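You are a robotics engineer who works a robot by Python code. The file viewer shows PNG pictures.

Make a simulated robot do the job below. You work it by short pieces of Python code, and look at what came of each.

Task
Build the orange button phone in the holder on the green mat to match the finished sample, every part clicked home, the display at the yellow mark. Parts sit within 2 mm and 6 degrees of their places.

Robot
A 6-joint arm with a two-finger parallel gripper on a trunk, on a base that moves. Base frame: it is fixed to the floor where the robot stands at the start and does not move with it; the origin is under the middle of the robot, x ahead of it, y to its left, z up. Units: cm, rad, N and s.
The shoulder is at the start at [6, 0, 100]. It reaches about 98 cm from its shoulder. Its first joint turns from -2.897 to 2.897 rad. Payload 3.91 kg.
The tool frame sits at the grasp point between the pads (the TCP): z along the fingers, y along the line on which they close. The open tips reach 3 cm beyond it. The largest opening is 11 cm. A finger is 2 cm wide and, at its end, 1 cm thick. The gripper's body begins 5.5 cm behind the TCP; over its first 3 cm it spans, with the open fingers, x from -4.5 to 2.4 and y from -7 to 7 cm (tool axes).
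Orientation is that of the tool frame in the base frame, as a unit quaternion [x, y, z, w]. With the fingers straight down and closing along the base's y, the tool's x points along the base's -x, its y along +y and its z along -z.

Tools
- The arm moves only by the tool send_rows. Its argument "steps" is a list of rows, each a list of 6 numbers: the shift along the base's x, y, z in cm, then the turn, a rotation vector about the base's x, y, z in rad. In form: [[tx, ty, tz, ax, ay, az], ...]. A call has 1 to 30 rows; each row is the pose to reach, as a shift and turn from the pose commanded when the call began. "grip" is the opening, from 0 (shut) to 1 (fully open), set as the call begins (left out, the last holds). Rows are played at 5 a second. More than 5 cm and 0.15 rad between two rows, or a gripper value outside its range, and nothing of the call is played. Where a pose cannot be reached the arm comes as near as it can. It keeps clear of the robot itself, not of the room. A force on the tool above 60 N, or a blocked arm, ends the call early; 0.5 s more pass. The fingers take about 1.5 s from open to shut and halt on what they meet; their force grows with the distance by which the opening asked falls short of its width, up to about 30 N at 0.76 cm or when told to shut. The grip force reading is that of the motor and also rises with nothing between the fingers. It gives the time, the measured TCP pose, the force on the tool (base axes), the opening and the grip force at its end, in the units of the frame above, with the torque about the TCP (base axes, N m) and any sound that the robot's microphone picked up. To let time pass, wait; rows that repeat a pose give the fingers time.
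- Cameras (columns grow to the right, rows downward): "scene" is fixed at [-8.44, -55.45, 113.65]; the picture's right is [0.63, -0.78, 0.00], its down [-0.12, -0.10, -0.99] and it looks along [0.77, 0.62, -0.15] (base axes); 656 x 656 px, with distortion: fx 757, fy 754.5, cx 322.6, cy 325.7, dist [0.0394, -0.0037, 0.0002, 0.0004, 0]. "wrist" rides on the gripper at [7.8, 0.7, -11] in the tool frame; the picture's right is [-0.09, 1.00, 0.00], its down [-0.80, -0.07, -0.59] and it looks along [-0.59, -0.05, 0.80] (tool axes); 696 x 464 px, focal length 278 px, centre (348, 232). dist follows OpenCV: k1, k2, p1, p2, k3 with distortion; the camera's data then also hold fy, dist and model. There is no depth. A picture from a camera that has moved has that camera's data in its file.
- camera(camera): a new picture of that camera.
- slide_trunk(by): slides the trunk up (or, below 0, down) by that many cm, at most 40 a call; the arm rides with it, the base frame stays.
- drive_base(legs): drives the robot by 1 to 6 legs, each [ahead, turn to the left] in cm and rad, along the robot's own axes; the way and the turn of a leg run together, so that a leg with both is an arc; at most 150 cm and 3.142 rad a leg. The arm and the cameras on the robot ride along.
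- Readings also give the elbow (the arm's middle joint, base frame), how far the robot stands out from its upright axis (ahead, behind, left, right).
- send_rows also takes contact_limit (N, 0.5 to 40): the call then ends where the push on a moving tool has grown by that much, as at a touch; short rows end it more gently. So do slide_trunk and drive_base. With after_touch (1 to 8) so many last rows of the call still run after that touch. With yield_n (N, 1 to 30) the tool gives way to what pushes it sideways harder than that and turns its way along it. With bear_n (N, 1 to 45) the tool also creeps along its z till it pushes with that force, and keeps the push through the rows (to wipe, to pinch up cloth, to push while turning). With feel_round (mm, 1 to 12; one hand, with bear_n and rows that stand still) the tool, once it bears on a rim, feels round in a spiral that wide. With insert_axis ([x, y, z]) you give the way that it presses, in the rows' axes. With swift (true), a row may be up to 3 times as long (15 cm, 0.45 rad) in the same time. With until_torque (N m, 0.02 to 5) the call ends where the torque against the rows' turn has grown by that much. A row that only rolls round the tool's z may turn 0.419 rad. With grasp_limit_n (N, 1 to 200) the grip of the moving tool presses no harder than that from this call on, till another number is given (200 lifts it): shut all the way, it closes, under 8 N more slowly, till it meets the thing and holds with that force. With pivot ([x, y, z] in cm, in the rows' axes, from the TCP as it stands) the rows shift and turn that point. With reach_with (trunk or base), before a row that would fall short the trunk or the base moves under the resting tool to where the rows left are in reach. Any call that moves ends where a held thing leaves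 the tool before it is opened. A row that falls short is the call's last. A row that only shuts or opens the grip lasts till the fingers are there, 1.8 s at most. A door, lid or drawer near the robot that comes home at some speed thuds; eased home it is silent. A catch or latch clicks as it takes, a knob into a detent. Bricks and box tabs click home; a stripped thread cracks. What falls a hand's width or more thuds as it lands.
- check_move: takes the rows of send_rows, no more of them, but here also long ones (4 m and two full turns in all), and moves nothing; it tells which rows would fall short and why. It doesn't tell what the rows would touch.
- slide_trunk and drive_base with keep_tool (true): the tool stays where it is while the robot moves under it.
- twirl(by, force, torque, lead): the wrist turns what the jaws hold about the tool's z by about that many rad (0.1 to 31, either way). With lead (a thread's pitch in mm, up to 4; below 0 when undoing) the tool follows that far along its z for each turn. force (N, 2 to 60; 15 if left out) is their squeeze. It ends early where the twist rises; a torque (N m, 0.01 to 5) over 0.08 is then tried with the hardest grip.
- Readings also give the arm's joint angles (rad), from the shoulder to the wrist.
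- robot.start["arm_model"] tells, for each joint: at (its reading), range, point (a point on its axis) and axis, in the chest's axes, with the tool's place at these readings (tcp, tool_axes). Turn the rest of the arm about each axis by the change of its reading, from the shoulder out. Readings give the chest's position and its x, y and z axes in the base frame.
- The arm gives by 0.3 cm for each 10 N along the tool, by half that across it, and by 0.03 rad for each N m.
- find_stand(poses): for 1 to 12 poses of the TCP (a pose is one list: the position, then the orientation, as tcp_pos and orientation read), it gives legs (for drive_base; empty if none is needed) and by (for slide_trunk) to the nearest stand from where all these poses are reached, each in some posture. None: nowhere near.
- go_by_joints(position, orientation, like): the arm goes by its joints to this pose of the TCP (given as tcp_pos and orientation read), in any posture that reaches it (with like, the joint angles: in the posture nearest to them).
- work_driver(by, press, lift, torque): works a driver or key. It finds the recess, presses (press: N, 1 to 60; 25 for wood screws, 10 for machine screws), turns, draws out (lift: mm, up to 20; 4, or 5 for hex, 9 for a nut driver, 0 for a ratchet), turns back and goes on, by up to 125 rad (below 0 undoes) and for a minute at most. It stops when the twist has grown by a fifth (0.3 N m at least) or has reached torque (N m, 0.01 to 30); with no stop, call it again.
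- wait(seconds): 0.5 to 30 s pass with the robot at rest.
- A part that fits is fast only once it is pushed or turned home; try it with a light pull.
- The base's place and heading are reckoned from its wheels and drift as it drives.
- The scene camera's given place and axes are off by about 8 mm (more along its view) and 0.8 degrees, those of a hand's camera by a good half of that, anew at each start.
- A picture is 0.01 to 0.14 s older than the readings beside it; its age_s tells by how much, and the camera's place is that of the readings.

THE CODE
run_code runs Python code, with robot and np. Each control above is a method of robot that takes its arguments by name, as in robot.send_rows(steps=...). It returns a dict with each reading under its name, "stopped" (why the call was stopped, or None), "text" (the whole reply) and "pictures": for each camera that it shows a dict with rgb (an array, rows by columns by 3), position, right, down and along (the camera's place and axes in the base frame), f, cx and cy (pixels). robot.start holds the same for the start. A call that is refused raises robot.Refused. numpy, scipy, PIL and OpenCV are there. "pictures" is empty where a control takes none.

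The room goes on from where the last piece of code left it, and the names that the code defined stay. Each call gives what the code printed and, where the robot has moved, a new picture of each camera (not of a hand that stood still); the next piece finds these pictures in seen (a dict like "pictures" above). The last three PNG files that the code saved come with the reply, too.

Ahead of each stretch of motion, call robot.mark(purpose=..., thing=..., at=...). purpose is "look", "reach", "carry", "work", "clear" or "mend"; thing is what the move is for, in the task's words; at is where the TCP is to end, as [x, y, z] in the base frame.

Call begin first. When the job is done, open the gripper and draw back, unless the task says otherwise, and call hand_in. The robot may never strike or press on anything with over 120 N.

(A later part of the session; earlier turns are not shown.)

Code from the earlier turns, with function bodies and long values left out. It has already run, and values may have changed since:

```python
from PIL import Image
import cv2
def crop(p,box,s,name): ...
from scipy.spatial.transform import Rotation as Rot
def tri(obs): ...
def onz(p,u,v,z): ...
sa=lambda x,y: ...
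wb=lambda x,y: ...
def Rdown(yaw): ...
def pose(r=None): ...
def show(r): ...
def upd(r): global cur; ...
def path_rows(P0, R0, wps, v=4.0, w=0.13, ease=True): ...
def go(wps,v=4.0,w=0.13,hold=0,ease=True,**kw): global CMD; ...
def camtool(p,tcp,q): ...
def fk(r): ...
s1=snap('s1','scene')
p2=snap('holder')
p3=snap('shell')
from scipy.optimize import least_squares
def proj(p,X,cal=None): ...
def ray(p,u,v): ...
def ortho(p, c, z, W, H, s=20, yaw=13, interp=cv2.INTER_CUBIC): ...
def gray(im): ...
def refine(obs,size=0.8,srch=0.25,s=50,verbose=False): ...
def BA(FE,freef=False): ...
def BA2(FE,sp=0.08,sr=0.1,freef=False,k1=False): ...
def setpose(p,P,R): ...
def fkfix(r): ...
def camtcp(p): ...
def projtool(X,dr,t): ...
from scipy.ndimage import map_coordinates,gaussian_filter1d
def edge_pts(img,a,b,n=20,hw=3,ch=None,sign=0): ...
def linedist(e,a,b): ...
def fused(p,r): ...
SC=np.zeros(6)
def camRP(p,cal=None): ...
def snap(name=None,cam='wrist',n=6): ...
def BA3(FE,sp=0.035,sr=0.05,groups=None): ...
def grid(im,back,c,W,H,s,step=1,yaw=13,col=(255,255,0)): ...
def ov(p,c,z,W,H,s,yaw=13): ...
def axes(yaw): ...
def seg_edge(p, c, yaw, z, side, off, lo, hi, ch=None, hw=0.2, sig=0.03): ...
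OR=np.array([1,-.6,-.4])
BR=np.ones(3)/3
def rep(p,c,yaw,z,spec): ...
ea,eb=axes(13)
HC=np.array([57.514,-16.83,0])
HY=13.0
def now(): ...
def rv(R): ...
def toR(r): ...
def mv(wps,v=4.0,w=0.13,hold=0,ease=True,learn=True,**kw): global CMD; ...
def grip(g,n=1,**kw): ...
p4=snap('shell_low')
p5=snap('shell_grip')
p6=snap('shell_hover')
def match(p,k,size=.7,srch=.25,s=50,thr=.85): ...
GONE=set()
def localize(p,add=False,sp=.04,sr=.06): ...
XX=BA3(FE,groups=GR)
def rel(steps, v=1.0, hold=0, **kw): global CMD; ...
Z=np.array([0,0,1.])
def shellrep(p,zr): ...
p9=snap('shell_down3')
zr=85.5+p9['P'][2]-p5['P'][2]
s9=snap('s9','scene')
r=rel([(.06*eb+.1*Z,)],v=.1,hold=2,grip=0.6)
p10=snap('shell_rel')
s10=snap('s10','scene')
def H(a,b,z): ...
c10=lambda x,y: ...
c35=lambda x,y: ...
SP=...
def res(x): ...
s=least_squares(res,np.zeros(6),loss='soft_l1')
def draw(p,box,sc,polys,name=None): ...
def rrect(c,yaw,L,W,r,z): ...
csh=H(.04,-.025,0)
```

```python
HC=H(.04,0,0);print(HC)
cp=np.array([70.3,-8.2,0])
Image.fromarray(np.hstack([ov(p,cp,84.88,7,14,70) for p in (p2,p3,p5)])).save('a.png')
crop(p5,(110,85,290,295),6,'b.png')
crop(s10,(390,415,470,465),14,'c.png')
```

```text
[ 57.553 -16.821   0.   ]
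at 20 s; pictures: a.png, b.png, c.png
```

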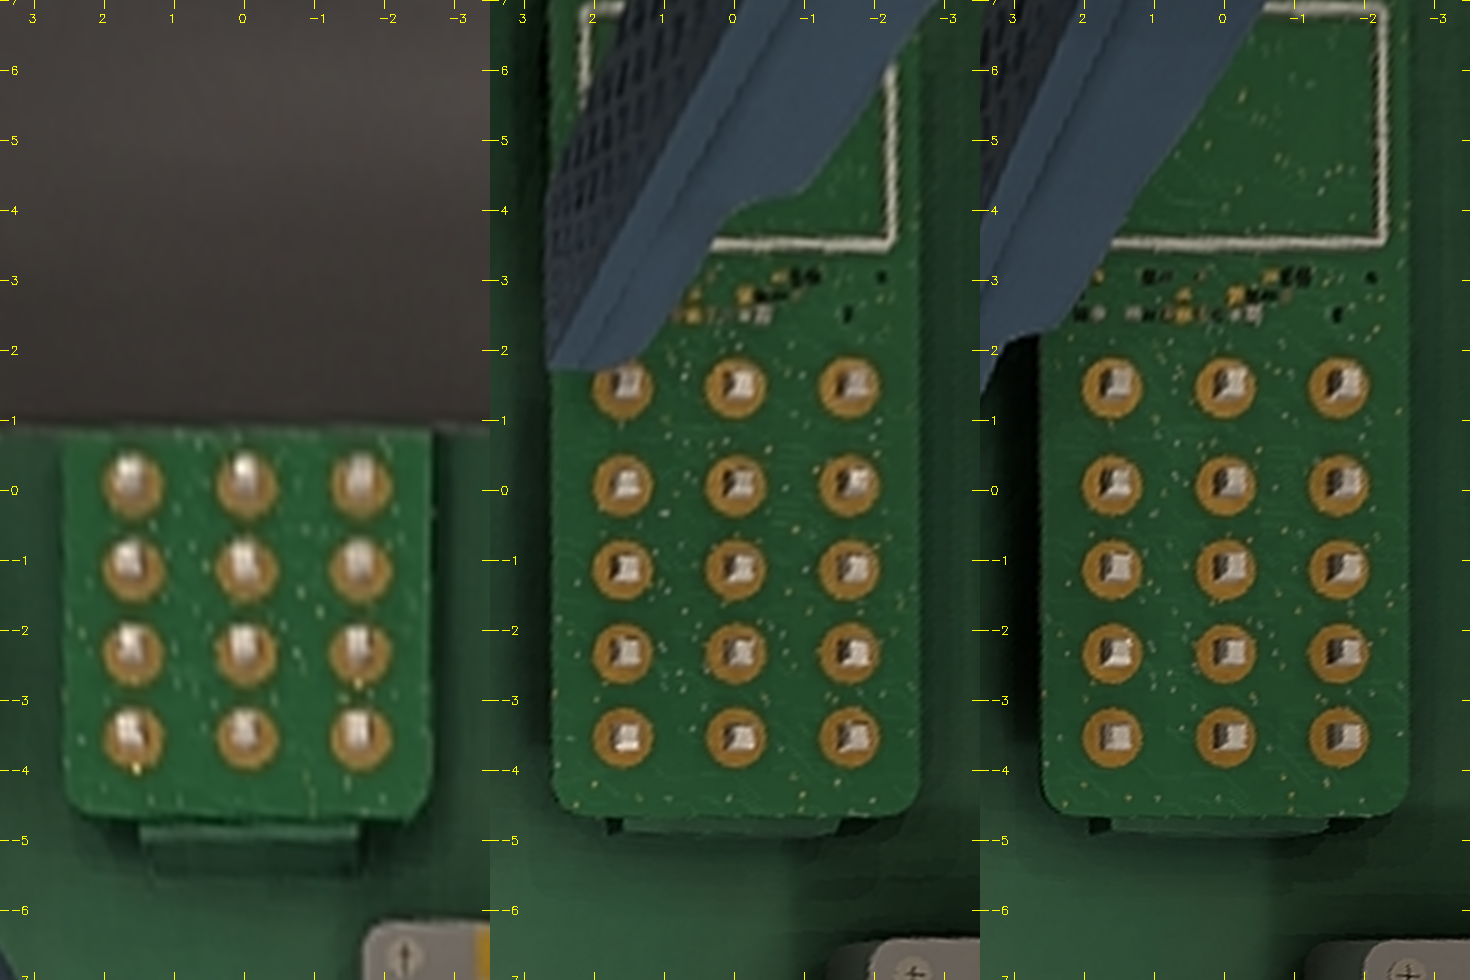

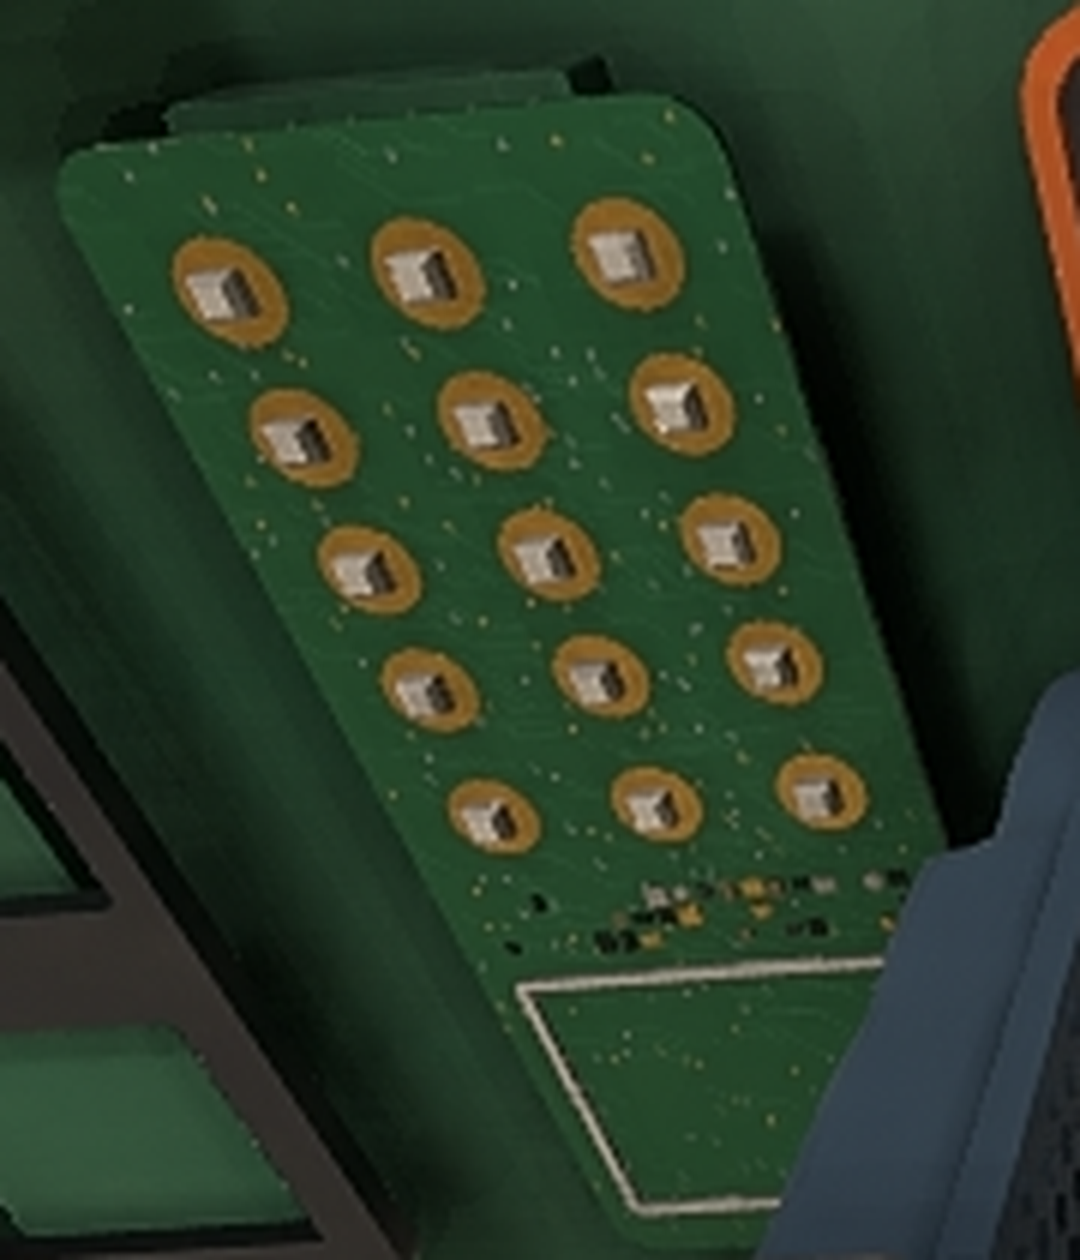

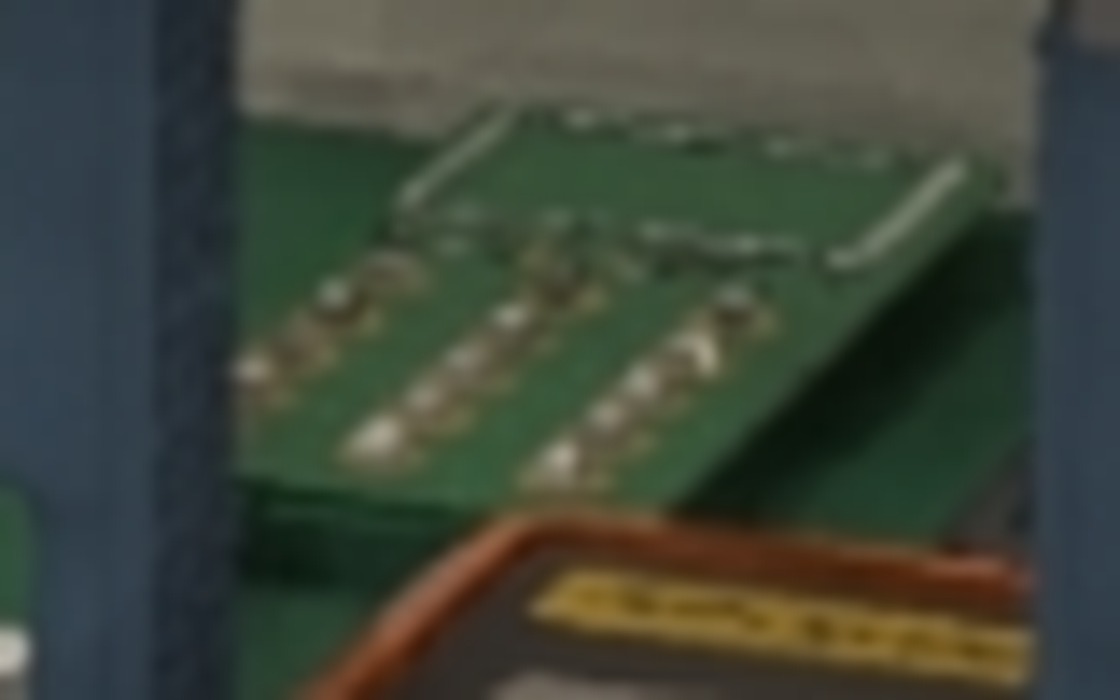

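```python
def fingers(p,o):
    out=[]
    for sy in(-1,1):
        out.append(([p['P']+p['R'].apply([x,sy*y,3]) for x,y in[(1,o/2),(1,o/2+1),(-1,o/2+1),(-1,o/2)]],(0,255,255)))
    return out
draw(s10,(380,455,490,510),12,fingers(p10,6.6),'c.png')
cP=cp+1.45*ea-.03*eb;print(cP)
robot.mark(purpose='reach',thing='circuit board',at=[cP[0],cP[1],87.75])
BIAS=[np.array([-0.12,0.07,-0.0]),np.radians([-0.1,0.05,0.0])]
P,R=now();CMD=(P-BIAS[0],Rot.from_rotvec(-BIAS[1])*R)
r=mv([((57.7,-16.7,91),13),(cP-.6*ea-.4*eb+91*Z,13),(cP+89.0*Z,13)],v=2.5,grip=0.57)
p11=snap('pcb_hover');localize(p11,True)
Image.fromarray(ov(p11,cP,84.9,8,15,70)).save('a.png')
```

```text
[71.72  -7.903  0.   ]
t 22.5 tcp [71.8, -7.92, 89.22] rot [ 0.11 -0.11 13.1 ] F [-0.1, -0.8, 0.0] M [-0.03, 0.01, 0.0] open 6.25 gf 0.2 stop None []
   at [71.774 -7.946 89.059] [ 0.111  0.012 13.061] err [ 0.055 -0.043  0.059] [0.109 0.024 0.061]
loc n 5 d [ 0.002 -0.028 -0.053] [ 0.001 -0.022  0.015] rms px 0.11 -> [71.751 -7.993 89.005] [ 0.104 -0.008 13.085]
at 22 s; pictures: scene, wrist, c.png, a.png
```

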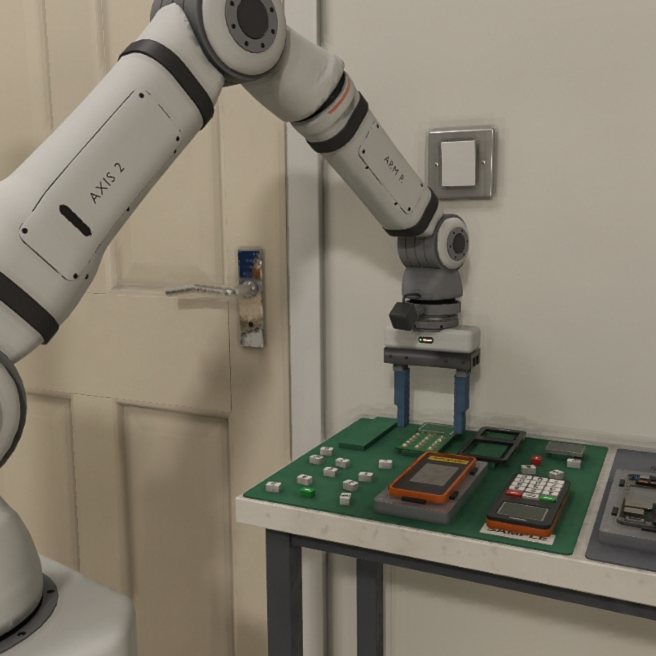

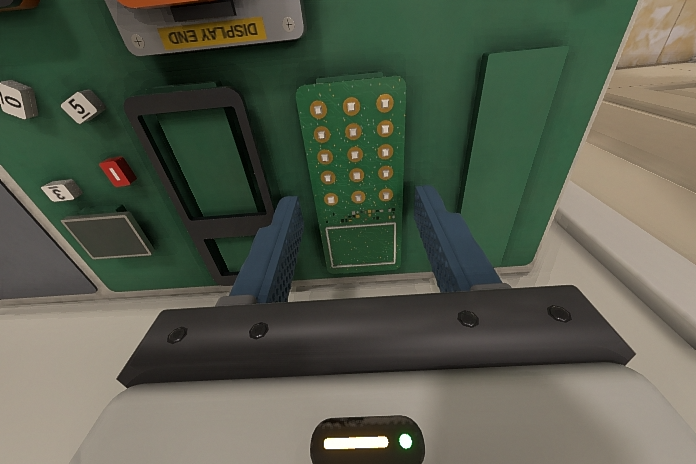

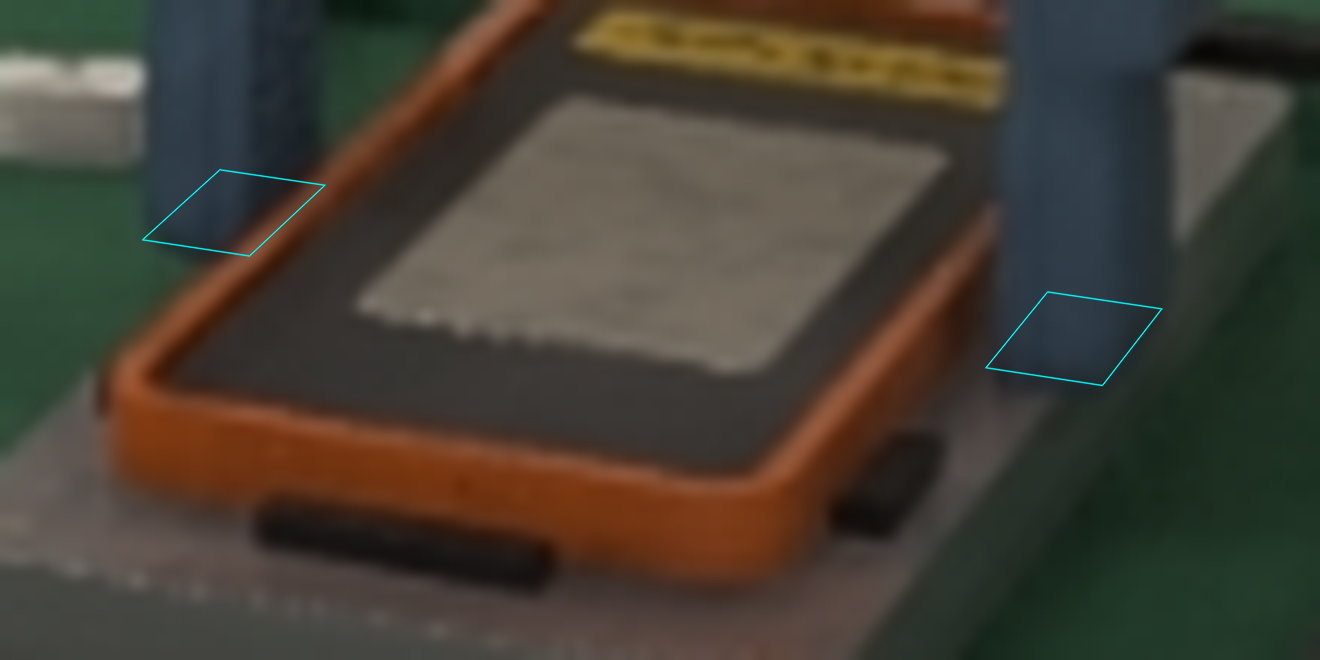

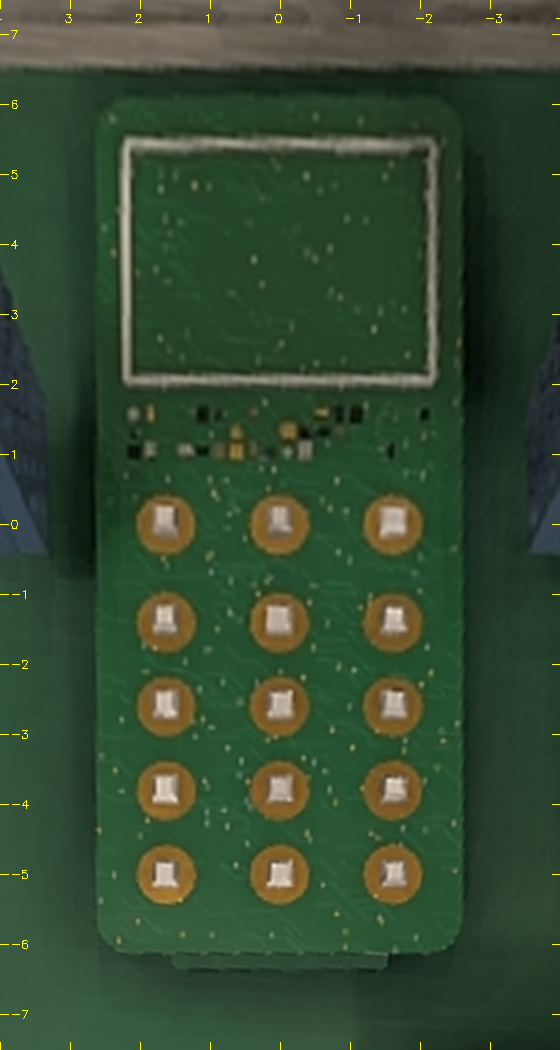

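```python
ROWS=[0,-1.4,-2.6,-3.8,-5.0];COLS=[1.62,0,-1.62]
def padc(p,X,yaw=13,s=60,thr=.04):
    # centre of a gold pad (radius 0.42) by a circle fit to its rim; returns pixel coordinates
    for it in range(2):
        th=np.linspace(0,2*np.pi,48,endpoint=False);rs=np.arange(.28,.58,.005)
        Q=X+rs[:,None,None]*np.stack([np.cos(th),np.sin(th),0*th],-1)[None];uv=proj(p,Q)
        if uv.min()<2 or uv[...,0].max()>693: return None
        v=map_coordinates(p['rgb'][...,0].astype(float)-p['rgb'][...,1]*.6-p['rgb'][...,2]*.4,[uv[...,1],uv[...,0]],order=1)
        g=-gaussian_filter1d(v,6,axis=0,order=1,mode='nearest');i=g.argmax(0);w=g.max(0);r=rs[i];ok=(w>.5*np.percentile(w,75))&(w>1.0)&(i>2)&(i<len(rs)-3)
        if ok.sum()<30: return None
        A=np.c_[np.cos(th),np.sin(th),np.ones(48)][ok]
        s_=least_squares(lambda x:A@x-r[ok],[0,0,.42],loss='soft_l1',f_scale=.01);x=s_.x;X=X+[x[0],x[1],0]
    if abs(x[2]-.42)>.04 or np.median(abs(A@x-r[ok]))>.02: return None
    return proj(p,X)
PADS=[(a,b) for a in ROWS for b in COLS];pp=[]
for a,b in PADS:
    X=cP+a*ea+b*eb+84.9*Z;o=[(p,padc(p,X)) for p in (p2,p3,p4,p5,p11)];o=[[p,*u] for p,u in o if u is not None]
    X,e=tri(o);pp.append(X);d=X-cP;print((a,b),len(o),round(d@ea,3),round(d@eb,3),round(X[2],3),np.round(max(e),3))
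rep(p11,cP,13,84.9,[('L',2.6,[(-5,-2),(2,5)],None,.15),('R',2.6,[(-5,-2),(2,5)],None,.15),('N',6.1,[(-2.2,-1.7),(1.7,2.2)],None,.15),('F',6.1,[(-2,0),(0,2)],None,.15)]);
```

```text
(0, 1.62) 4 0.013 1.632 84.876 0.012
(0, 0) 4 0.02 0.009 84.868 0.004
(0, -1.62) 4 0.026 -1.617 84.862 0.005
(-1.4, 1.62) 5 -1.384 1.632 84.879 0.007
(-1.4, 0) 5 -1.382 0.007 84.866 0.004
(-1.4, -1.62) 5 -1.372 -1.623 84.851 0.008
(-2.6, 1.62) 5 -2.583 1.628 84.867 0.006
(-2.6, 0) 5 -2.583 0.006 84.863 0.005
(-2.6, -1.62) 5 -2.58 -1.617 84.859 0.004
(-3.8, 1.62) 5 -3.783 1.627 84.863 0.006
(-3.8, 0) 5 -3.781 0.004 84.858 0.006
(-3.8, -1.62) 5 -3.78 -1.615 84.866 0.008
(-5.0, 1.62) 5 -4.985 1.625 84.857 0.008
(-5.0, 0) 5 -4.981 0.001 84.859 0.009
(-5.0, -1.62) 5 -4.981 -1.62 84.857 0.008
L 2.6 [2.62 2.62]
R 2.6 [2.61 2.61]
N 6.1 [6.12  6.115]
F 6.1 [6.14 6.13]
at 22 s; pictures: none, as the robot has not moved
```

```python
cP=cP+.018*ea+.005*eb
def fitpads(p,c,yaw,z,free='cam',pads=PADS,verbose=True,sp=.05,sr=.07):
    # free='cam': adjust the view's pose to a known board; free='board': board pose for a known view
    A,B=axes(yaw);L=np.array([(a,b*1.623/1.62) for a,b in pads]);ob=[];ls=[]
    for a,b in L:
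        u=padc(p,np.array([c[0],c[1],z])+a*A+b*B)
        if u is not None: ob.append(u);ls.append((a,b))
    ob=np.array(ob);ls=np.array(ls)
    if len(ob)<2: print('pads: too few');return None
    if free=='cam':
        X=np.array([c[0],c[1],z])+ls[:,:1]*A+ls[:,1:]*B
        def res(x):
            p['P']=p['P0']+x[:3];p['R']=Rot.from_rotvec(x[3:])*p['R0'];return np.r_[(proj(p,X)-ob).ravel()/.1,x[:3]/sp,x[3:]/np.radians(sr)]
        s=least_squares(res,np.zeros(6),loss='soft_l1');r=res(s.x)
        print('pads',len(ob),'rms',round(.1*np.sqrt(np.mean(r[:-6]**2)),2),'tcp',p['P'],rv(p['R']));return
    def res(x):
        R=Rot.from_rotvec(np.radians(x[3]*A+x[4]*B))*Rot.from_euler('z',x[5],degrees=True)
        X=x[:3]+R.apply(np.c_[ls,np.zeros(len(ls))]);return np.r_[(proj(p,X)-ob).ravel()/.1,x[3:5]/3]
    s=least_squares(res,[c[0],c[1],z,0,0,yaw],loss='soft_l1');r=res(s.x);x=s.x
    if verbose: print('pads',len(ob),'rms',round(.1*np.sqrt(np.mean(r[:-2]**2)),2),'board',x[:3],'roll,pitch,yaw',x[3:],'rel holder',round((x[:3]-HC)@ea,3),round((x[:3]-HC)@eb,3))
    return x
fitpads(p11,cP,13,84.862)
d=cP+87.76*Z-p11['P'];print(d)
r=rel([(d*[1,1,.4],(-.05,0,-.04)),(d,(-.05,0,-.04))],v=.5,contact_limit=5)
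p12=snap('pcb_low');fitpads(p12,cP,13,84.862);print(p12['P']-cP)
s12=snap('s12','scene');draw(s12,(385,405,475,465),14,fingers(p12,6.27)+[(rrect(cP,13,12.2,5.2,.5,84.862),(255,255,0))],'c.png')
```

```text
pads 15 rms 0.04 tcp [71.762 -7.995 88.986] [ 0.093  0.066 13.048]
[-0.026  0.101 -1.226]
t 23.8 tcp [71.56, -7.77, 87.74] rot [ 0.11 -0.11 13.1 ] F [-0.7, 0.2, 0.2] M [0.04, -0.02, -0.01] open 6.25 gf 0.0 stop None []
   at [71.616 -7.889 87.765] [ 0.1   -0.027 13.059]
pads 15 rms 0.05 tcp [71.631 -7.921 87.704] [ 0.122  0.041 13.049]
[-0.105 -0.027 87.704]
at 24 s; pictures: scene, wrist, c.png
```

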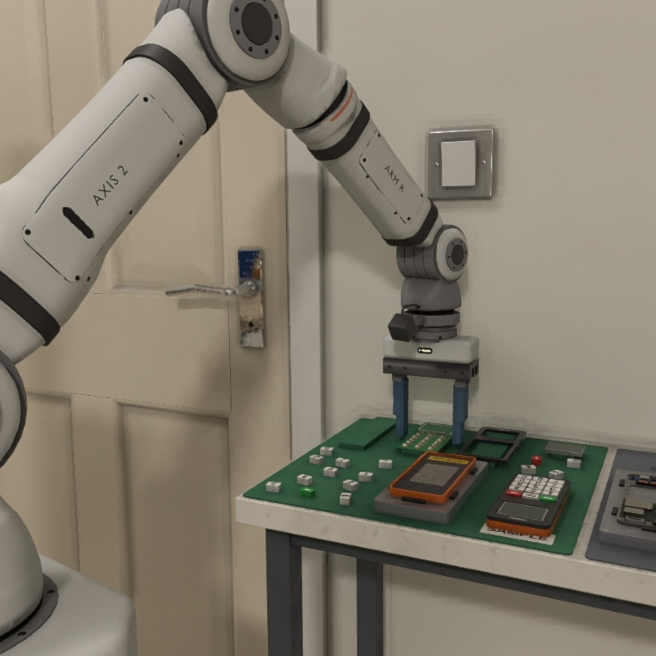

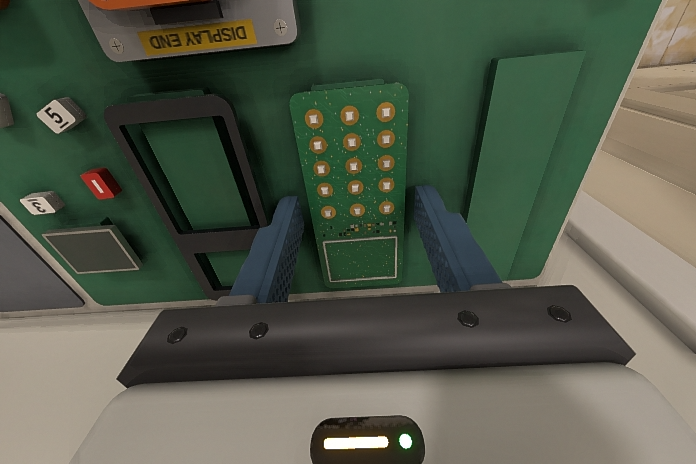

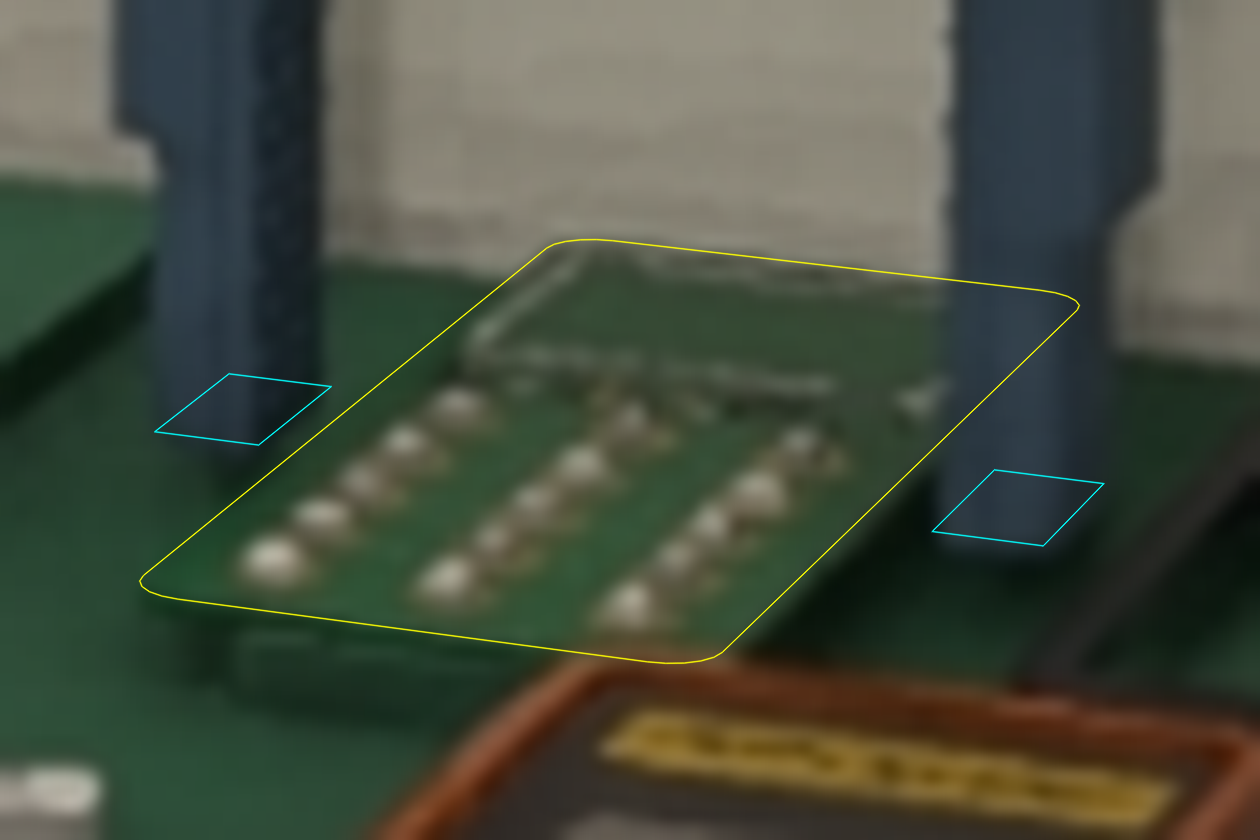

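```python
r=rel([(np.array([.04,.02,.06]),)],v=.1,hold=3,grip=0.38,grasp_limit_n=12)
p13=snap('pcb_grip');localize(p13);x=fitpads(p13,cP,13,84.862,'board');print(p13['R'].inv().apply(x[:3]-p13['P']))
crop(p13,(250,60,470,300),5,'a.png')
```

```text
t 25.9 tcp [71.74, -7.85, 87.91] rot [ 0.11  0.   13.1 ] F [-0.3, 0.4, -0.7] M [-0.01, 0.01, -0.02] open 5.18 gf 10.5 stop None []
   at [71.715 -7.919 87.902] [ 0.11   0.047 13.059]
loc n 5 d [-0.03  -0.022 -0.026] [-0.049 -0.033  0.117] rms px 0.28 -> [71.673 -7.92  87.903] [ 0.046  0.025 13.181]
pads 15 rms 0.03 board [71.754 -7.897 84.925] roll,pitch,yaw [-0.23  -0.313 13.158] rel holder 15.844 5.501
[-0.085  0.002  2.978]
at 26 s; pictures: scene, wrist, a.png
```

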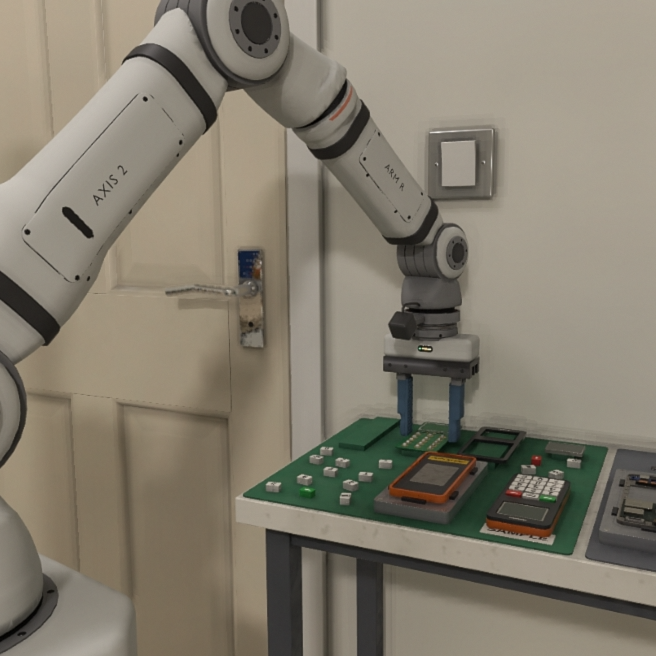

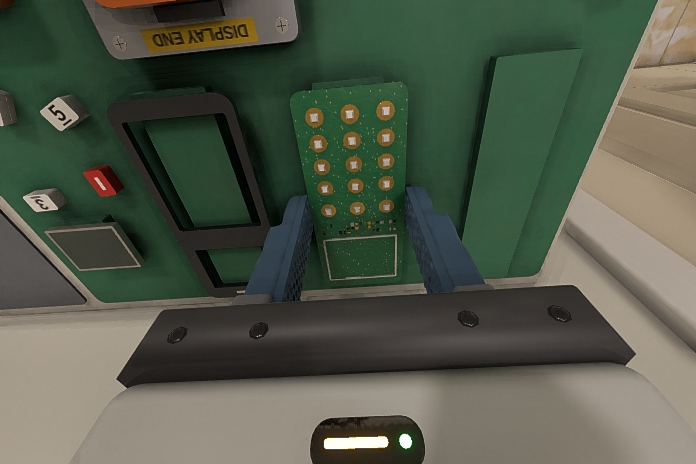

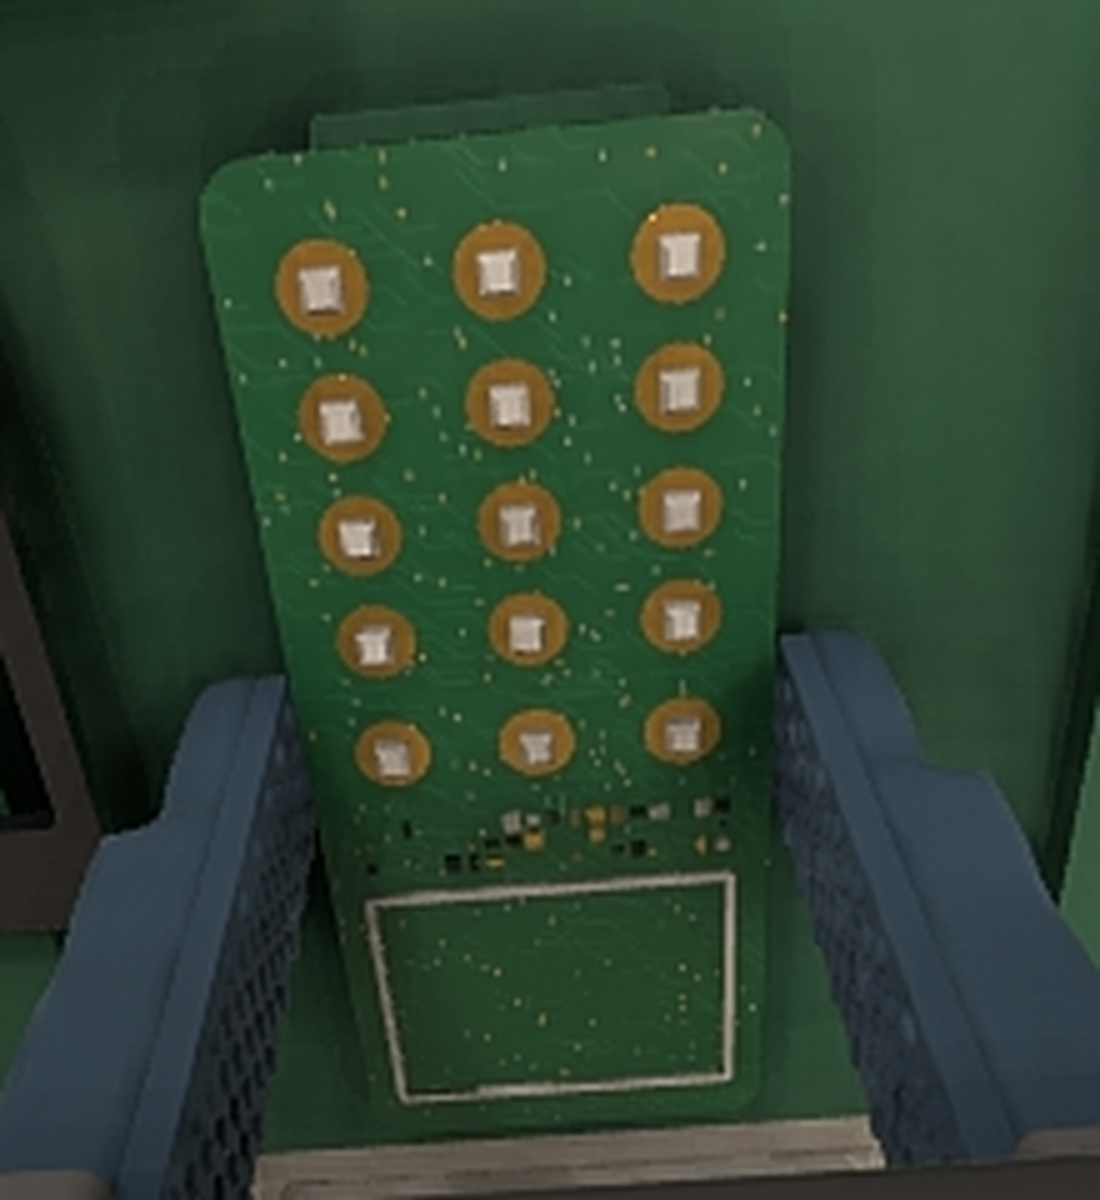

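```python
GONE|={'pA','pB','pC','pD','pE'}
robot.mark(purpose='carry',thing='circuit board',at=[57.5,-16.85,89.1])
r=rel([(2.0*Z,)],v=.7)
p14=snap('pcb_up');localize(p14);x=fitpads(p14,p14['P']+p14['R'].apply([-.085,0,2.978]),13,p14['P'][2]-2.978,'board');print(p14['R'].inv().apply(x[:3]-p14['P']))
```

```text
t 27.2 tcp [71.8, -7.85, 89.84] rot [ 0.11  0.   13.1 ] F [-0.1, 1.3, -1.3] M [0.0, 0.0, -0.01] open 5.18 gf 10.9 stop None []
   at [71.772 -7.842 89.843] [ 0.112  0.046 13.062]
loc n 4 d [-0.034 -0.007 -0.004] [-0.001 -0.006  0.027] rms px 0.15 -> [71.756 -7.899 89.854] [ 0.115  0.04  13.063]
pads 15 rms 0.03 board [71.835 -7.873 86.877] roll,pitch,yaw [-0.136 -0.321 13.042] rel holder 15.929 5.506
[-0.084  0.002  2.976]
at 27 s; pictures: scene, wrist
```

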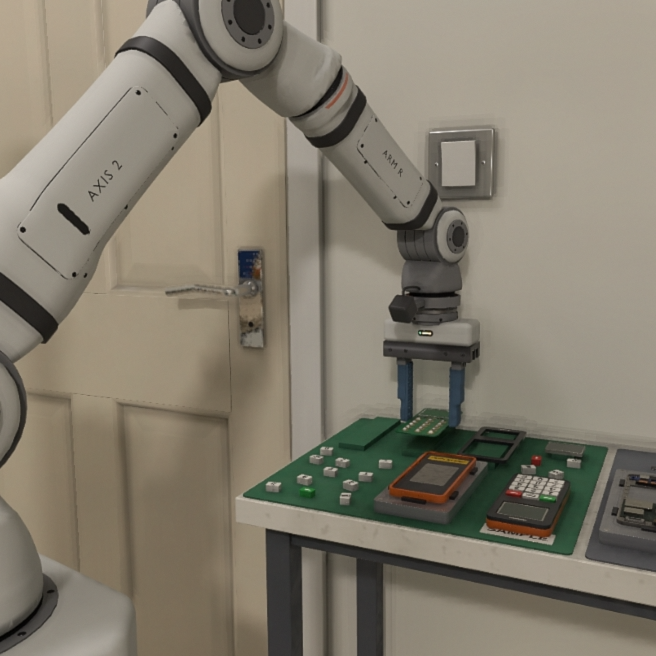

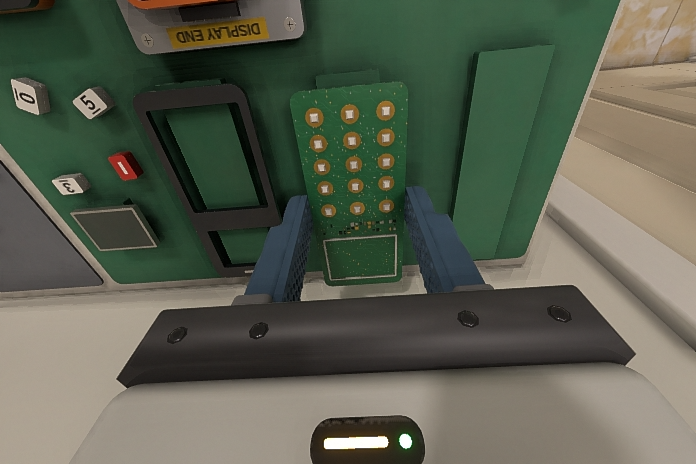

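```python
T=H(.02-.084,-.025,89.5)
BIAS=[now()[0]-CMD[0]+[-.04,0,0],(now()[1]*CMD[1].inv()).as_rotvec()]
r=mv([(T+[1,.6,.6],13),(T,13)],v=2.5)
p15=snap('pcb_over');localize(p15)
def board(p):
    x=fitpads(p,p['P']+p['R'].apply([-.085,0,2.978]),13,p['P'][2]-2.978,'board');print('in hand',p['R'].inv().apply(x[:3]-p['P']));return x
x=board(p15)
def rim(p,z=86.1):
    o=rep(p,HC,HY,z,[('L',2.9,[(-5.3,-2.7),(3.0,5.3)],-OR,.2),('R',2.9,[(-5.3,-2.7),(3.0,5.3)],-OR,.2),('F',6.45,[(-2,0),(0,2)],-OR,.25),('N',6.1,[(-2,0),(0,2)],OR,.25),('N',6.42,[(-2,-1.3),(1.3,2)],-OR,.25)])
rim(p15);print('before');rim(p10)
fitpads(p11,cP,13,84.862,'board')
crop(p15,(240,50,470,310),4.5,'a.png')
```

```text
t 29.5 tcp [57.58, -16.77, 89.33] rot [ 0.11 -0.11 13.1 ] F [-0.5, 0.5, 0.3] M [0.01, -0.01, 0.04] open 5.18 gf 10.9 stop None []
   at [ 57.598 -16.809  89.389] [ 0.092 -0.038 13.051] err [ 0.101  0.051 -0.111] [ 0.096 -0.027  0.051]
loc n 16 d [-0.01  -0.054  0.011] [-0.003  0.009 -0.014] rms px 0.07 -> [ 57.566 -16.86   89.43 ] [ 0.057 -0.019 13.045]
pads 15 rms 0.03 board [ 57.648 -16.836  86.452] roll,pitch,yaw [-0.262 -0.352 13.017] rel holder 0.09 -0.037
in hand [-0.085  0.002  2.977]
L 2.9 [2.885 2.885]
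R 2.9 [2.935 2.94 ]
F 6.45 [6.225 6.22 ]
N 6.1 [6.105 6.105]
N 6.42 [6.43  6.425]
before
L 2.9 [2.89  2.885]
R 2.9 [2.93  2.935]
F 6.45 [6.46  6.465]
N 6.1 [6.115 6.11 ]
N 6.42 [6.44 6.43]
pads 15 rms 0.03 board [71.74  -7.892 84.861] roll,pitch,yaw [ 0.047 -0.301 13.015] rel holder 15.832 5.508
at 29 s; pictures: scene, wrist, a.png
```

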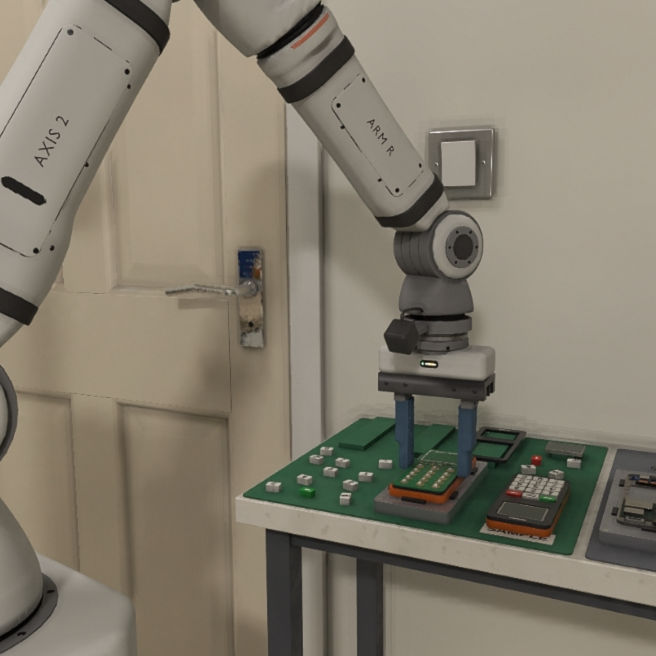

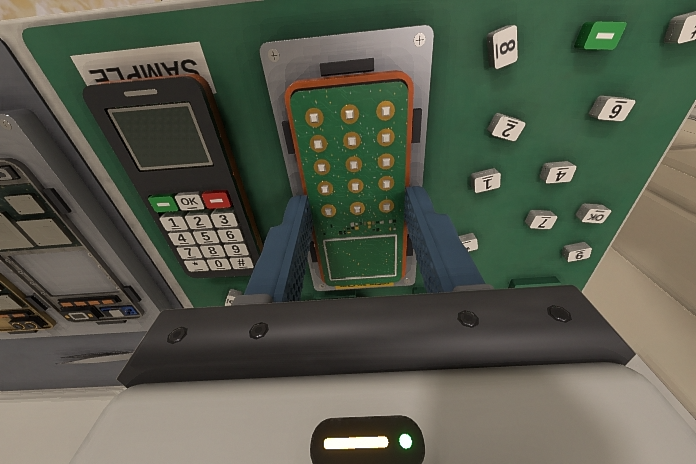

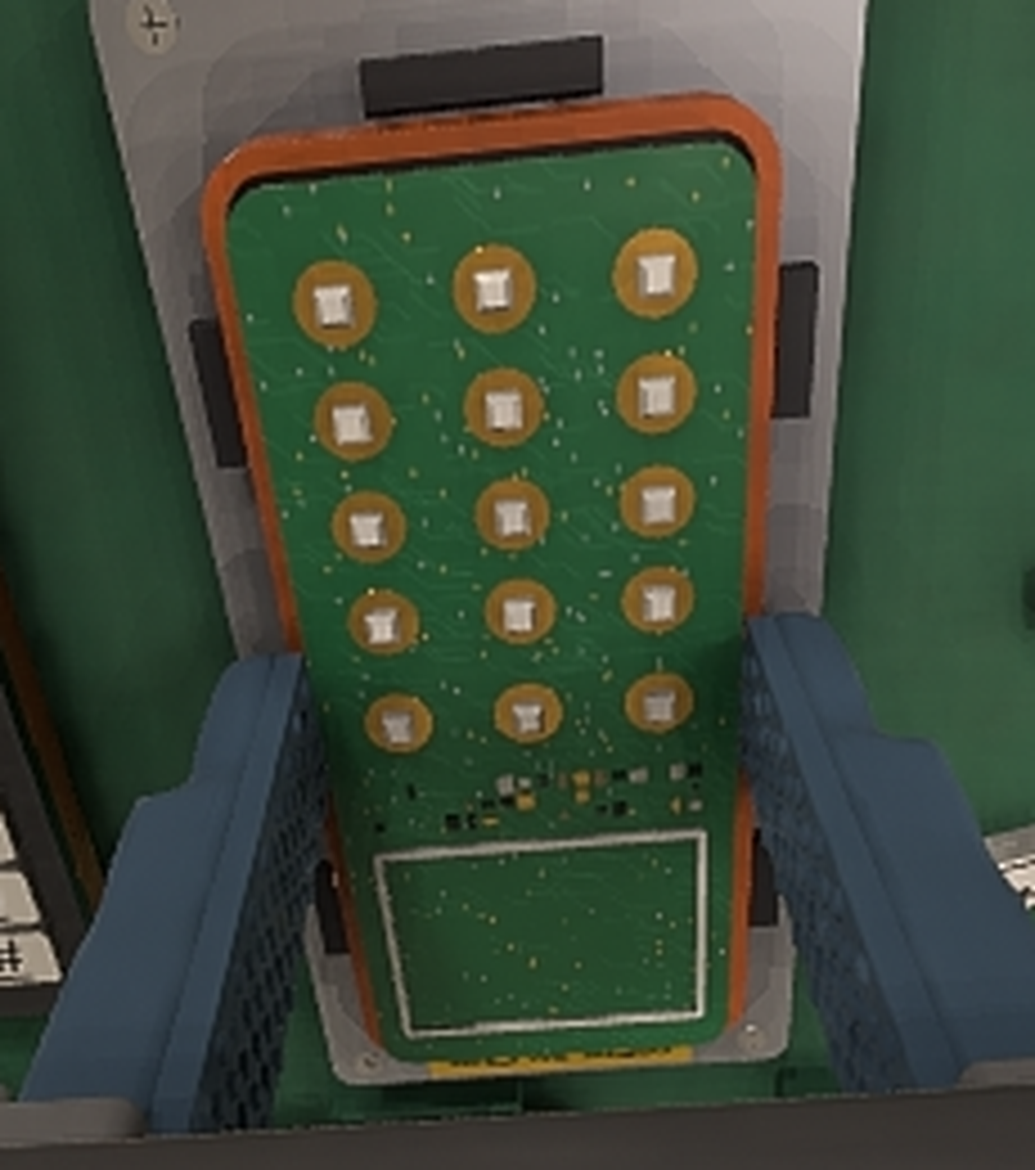

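```python
d=-.06*ea+.012*eb
r=rel([(d-.08*Z,)],v=.1,hold=1)
p16=snap('pcb_over2');localize(p16);x=board(p16)
```

```text
t 30.4 tcp [57.45, -16.82, 89.29] rot [ 0.11 -0.11 13.1 ] F [-0.3, 0.6, -0.5] M [0.01, 0.0, -0.01] open 5.18 gf 11.0 stop None []
   at [ 57.442 -16.849  89.301] [ 0.13   0.033 13.051]
loc n 17 d [ 0.019 -0.03   0.058] [-0.045  0.019 -0.008] rms px 0.38 -> [ 57.456 -16.903  89.386] [ 0.099  0.049 13.054]
pads 15 rms 0.03 board [ 57.535 -16.878  86.409] roll,pitch,yaw [-0.218 -0.307 13.027] rel holder -0.031 -0.052
in hand [-0.085  0.001  2.977]
at 30 s; pictures: scene, wrist
```

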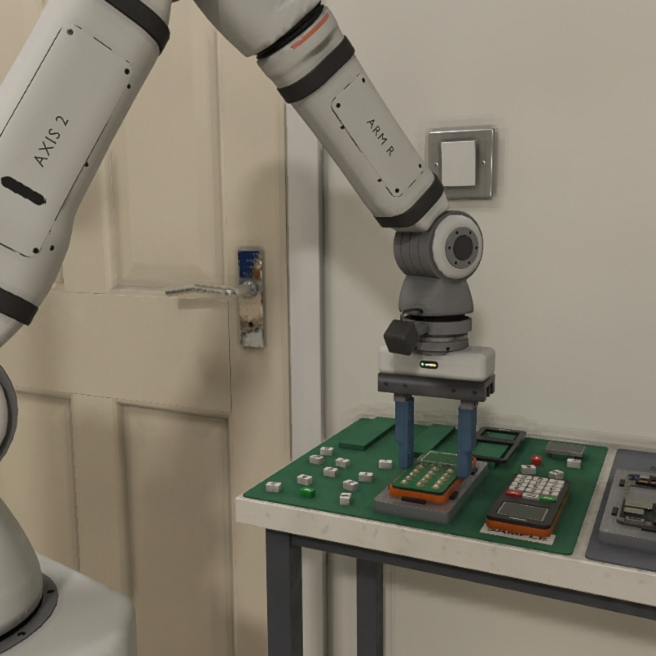

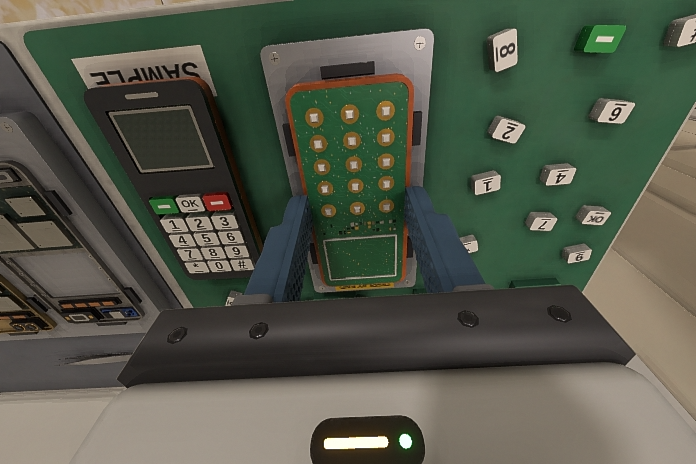

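```python
d=.04*ea+.035*eb
r=rel([(d-.1*Z,),(d-.5*Z,)],v=.1,contact_limit=3)
p17=snap('pcb_down');localize(p17);x=board(p17);rim(p17)
crop(p17,(240,50,470,310),4.5,'a.png')
s17=snap('s17','scene');crop(s17,(370,440,500,530),10,'b.png')
```

```text
t 31.8 tcp [57.45, -16.84, 89.25] rot [ 0.11 -0.11 13.1 ] F [0.3, -0.3, -0.1] M [0.03, -0.03, -0.01] open 5.18 gf 10.4 stop stopped in row 4: the force on the tool changed by as much as was asked; the commanded pose now lies on the row's line, as far along as the tool got []
   at [ 57.522 -16.886  89.294] [ 0.074 -0.074 13.051]
loc n 17 d [-0.017 -0.004 -0.013] [-0.038 -0.014 -0.028] rms px 0.8 -> [ 57.478 -16.896  89.289] [ 0.056 -0.049 13.028]
pads 15 rms 0.03 board [ 57.561 -16.872  86.312] roll,pitch,yaw [-0.288 -0.368 13.003] rel holder -0.003 -0.052
in hand [-0.084  0.002  2.977]
L 2.9 [2.88 2.88]
R 2.9 [2.935 2.935]
F 6.45 [6.62  6.545]
N 6.1 [6.125 6.125]
N 6.42 [6.465 6.45 ]
at 32 s; pictures: scene, wrist, a.png, b.png
```

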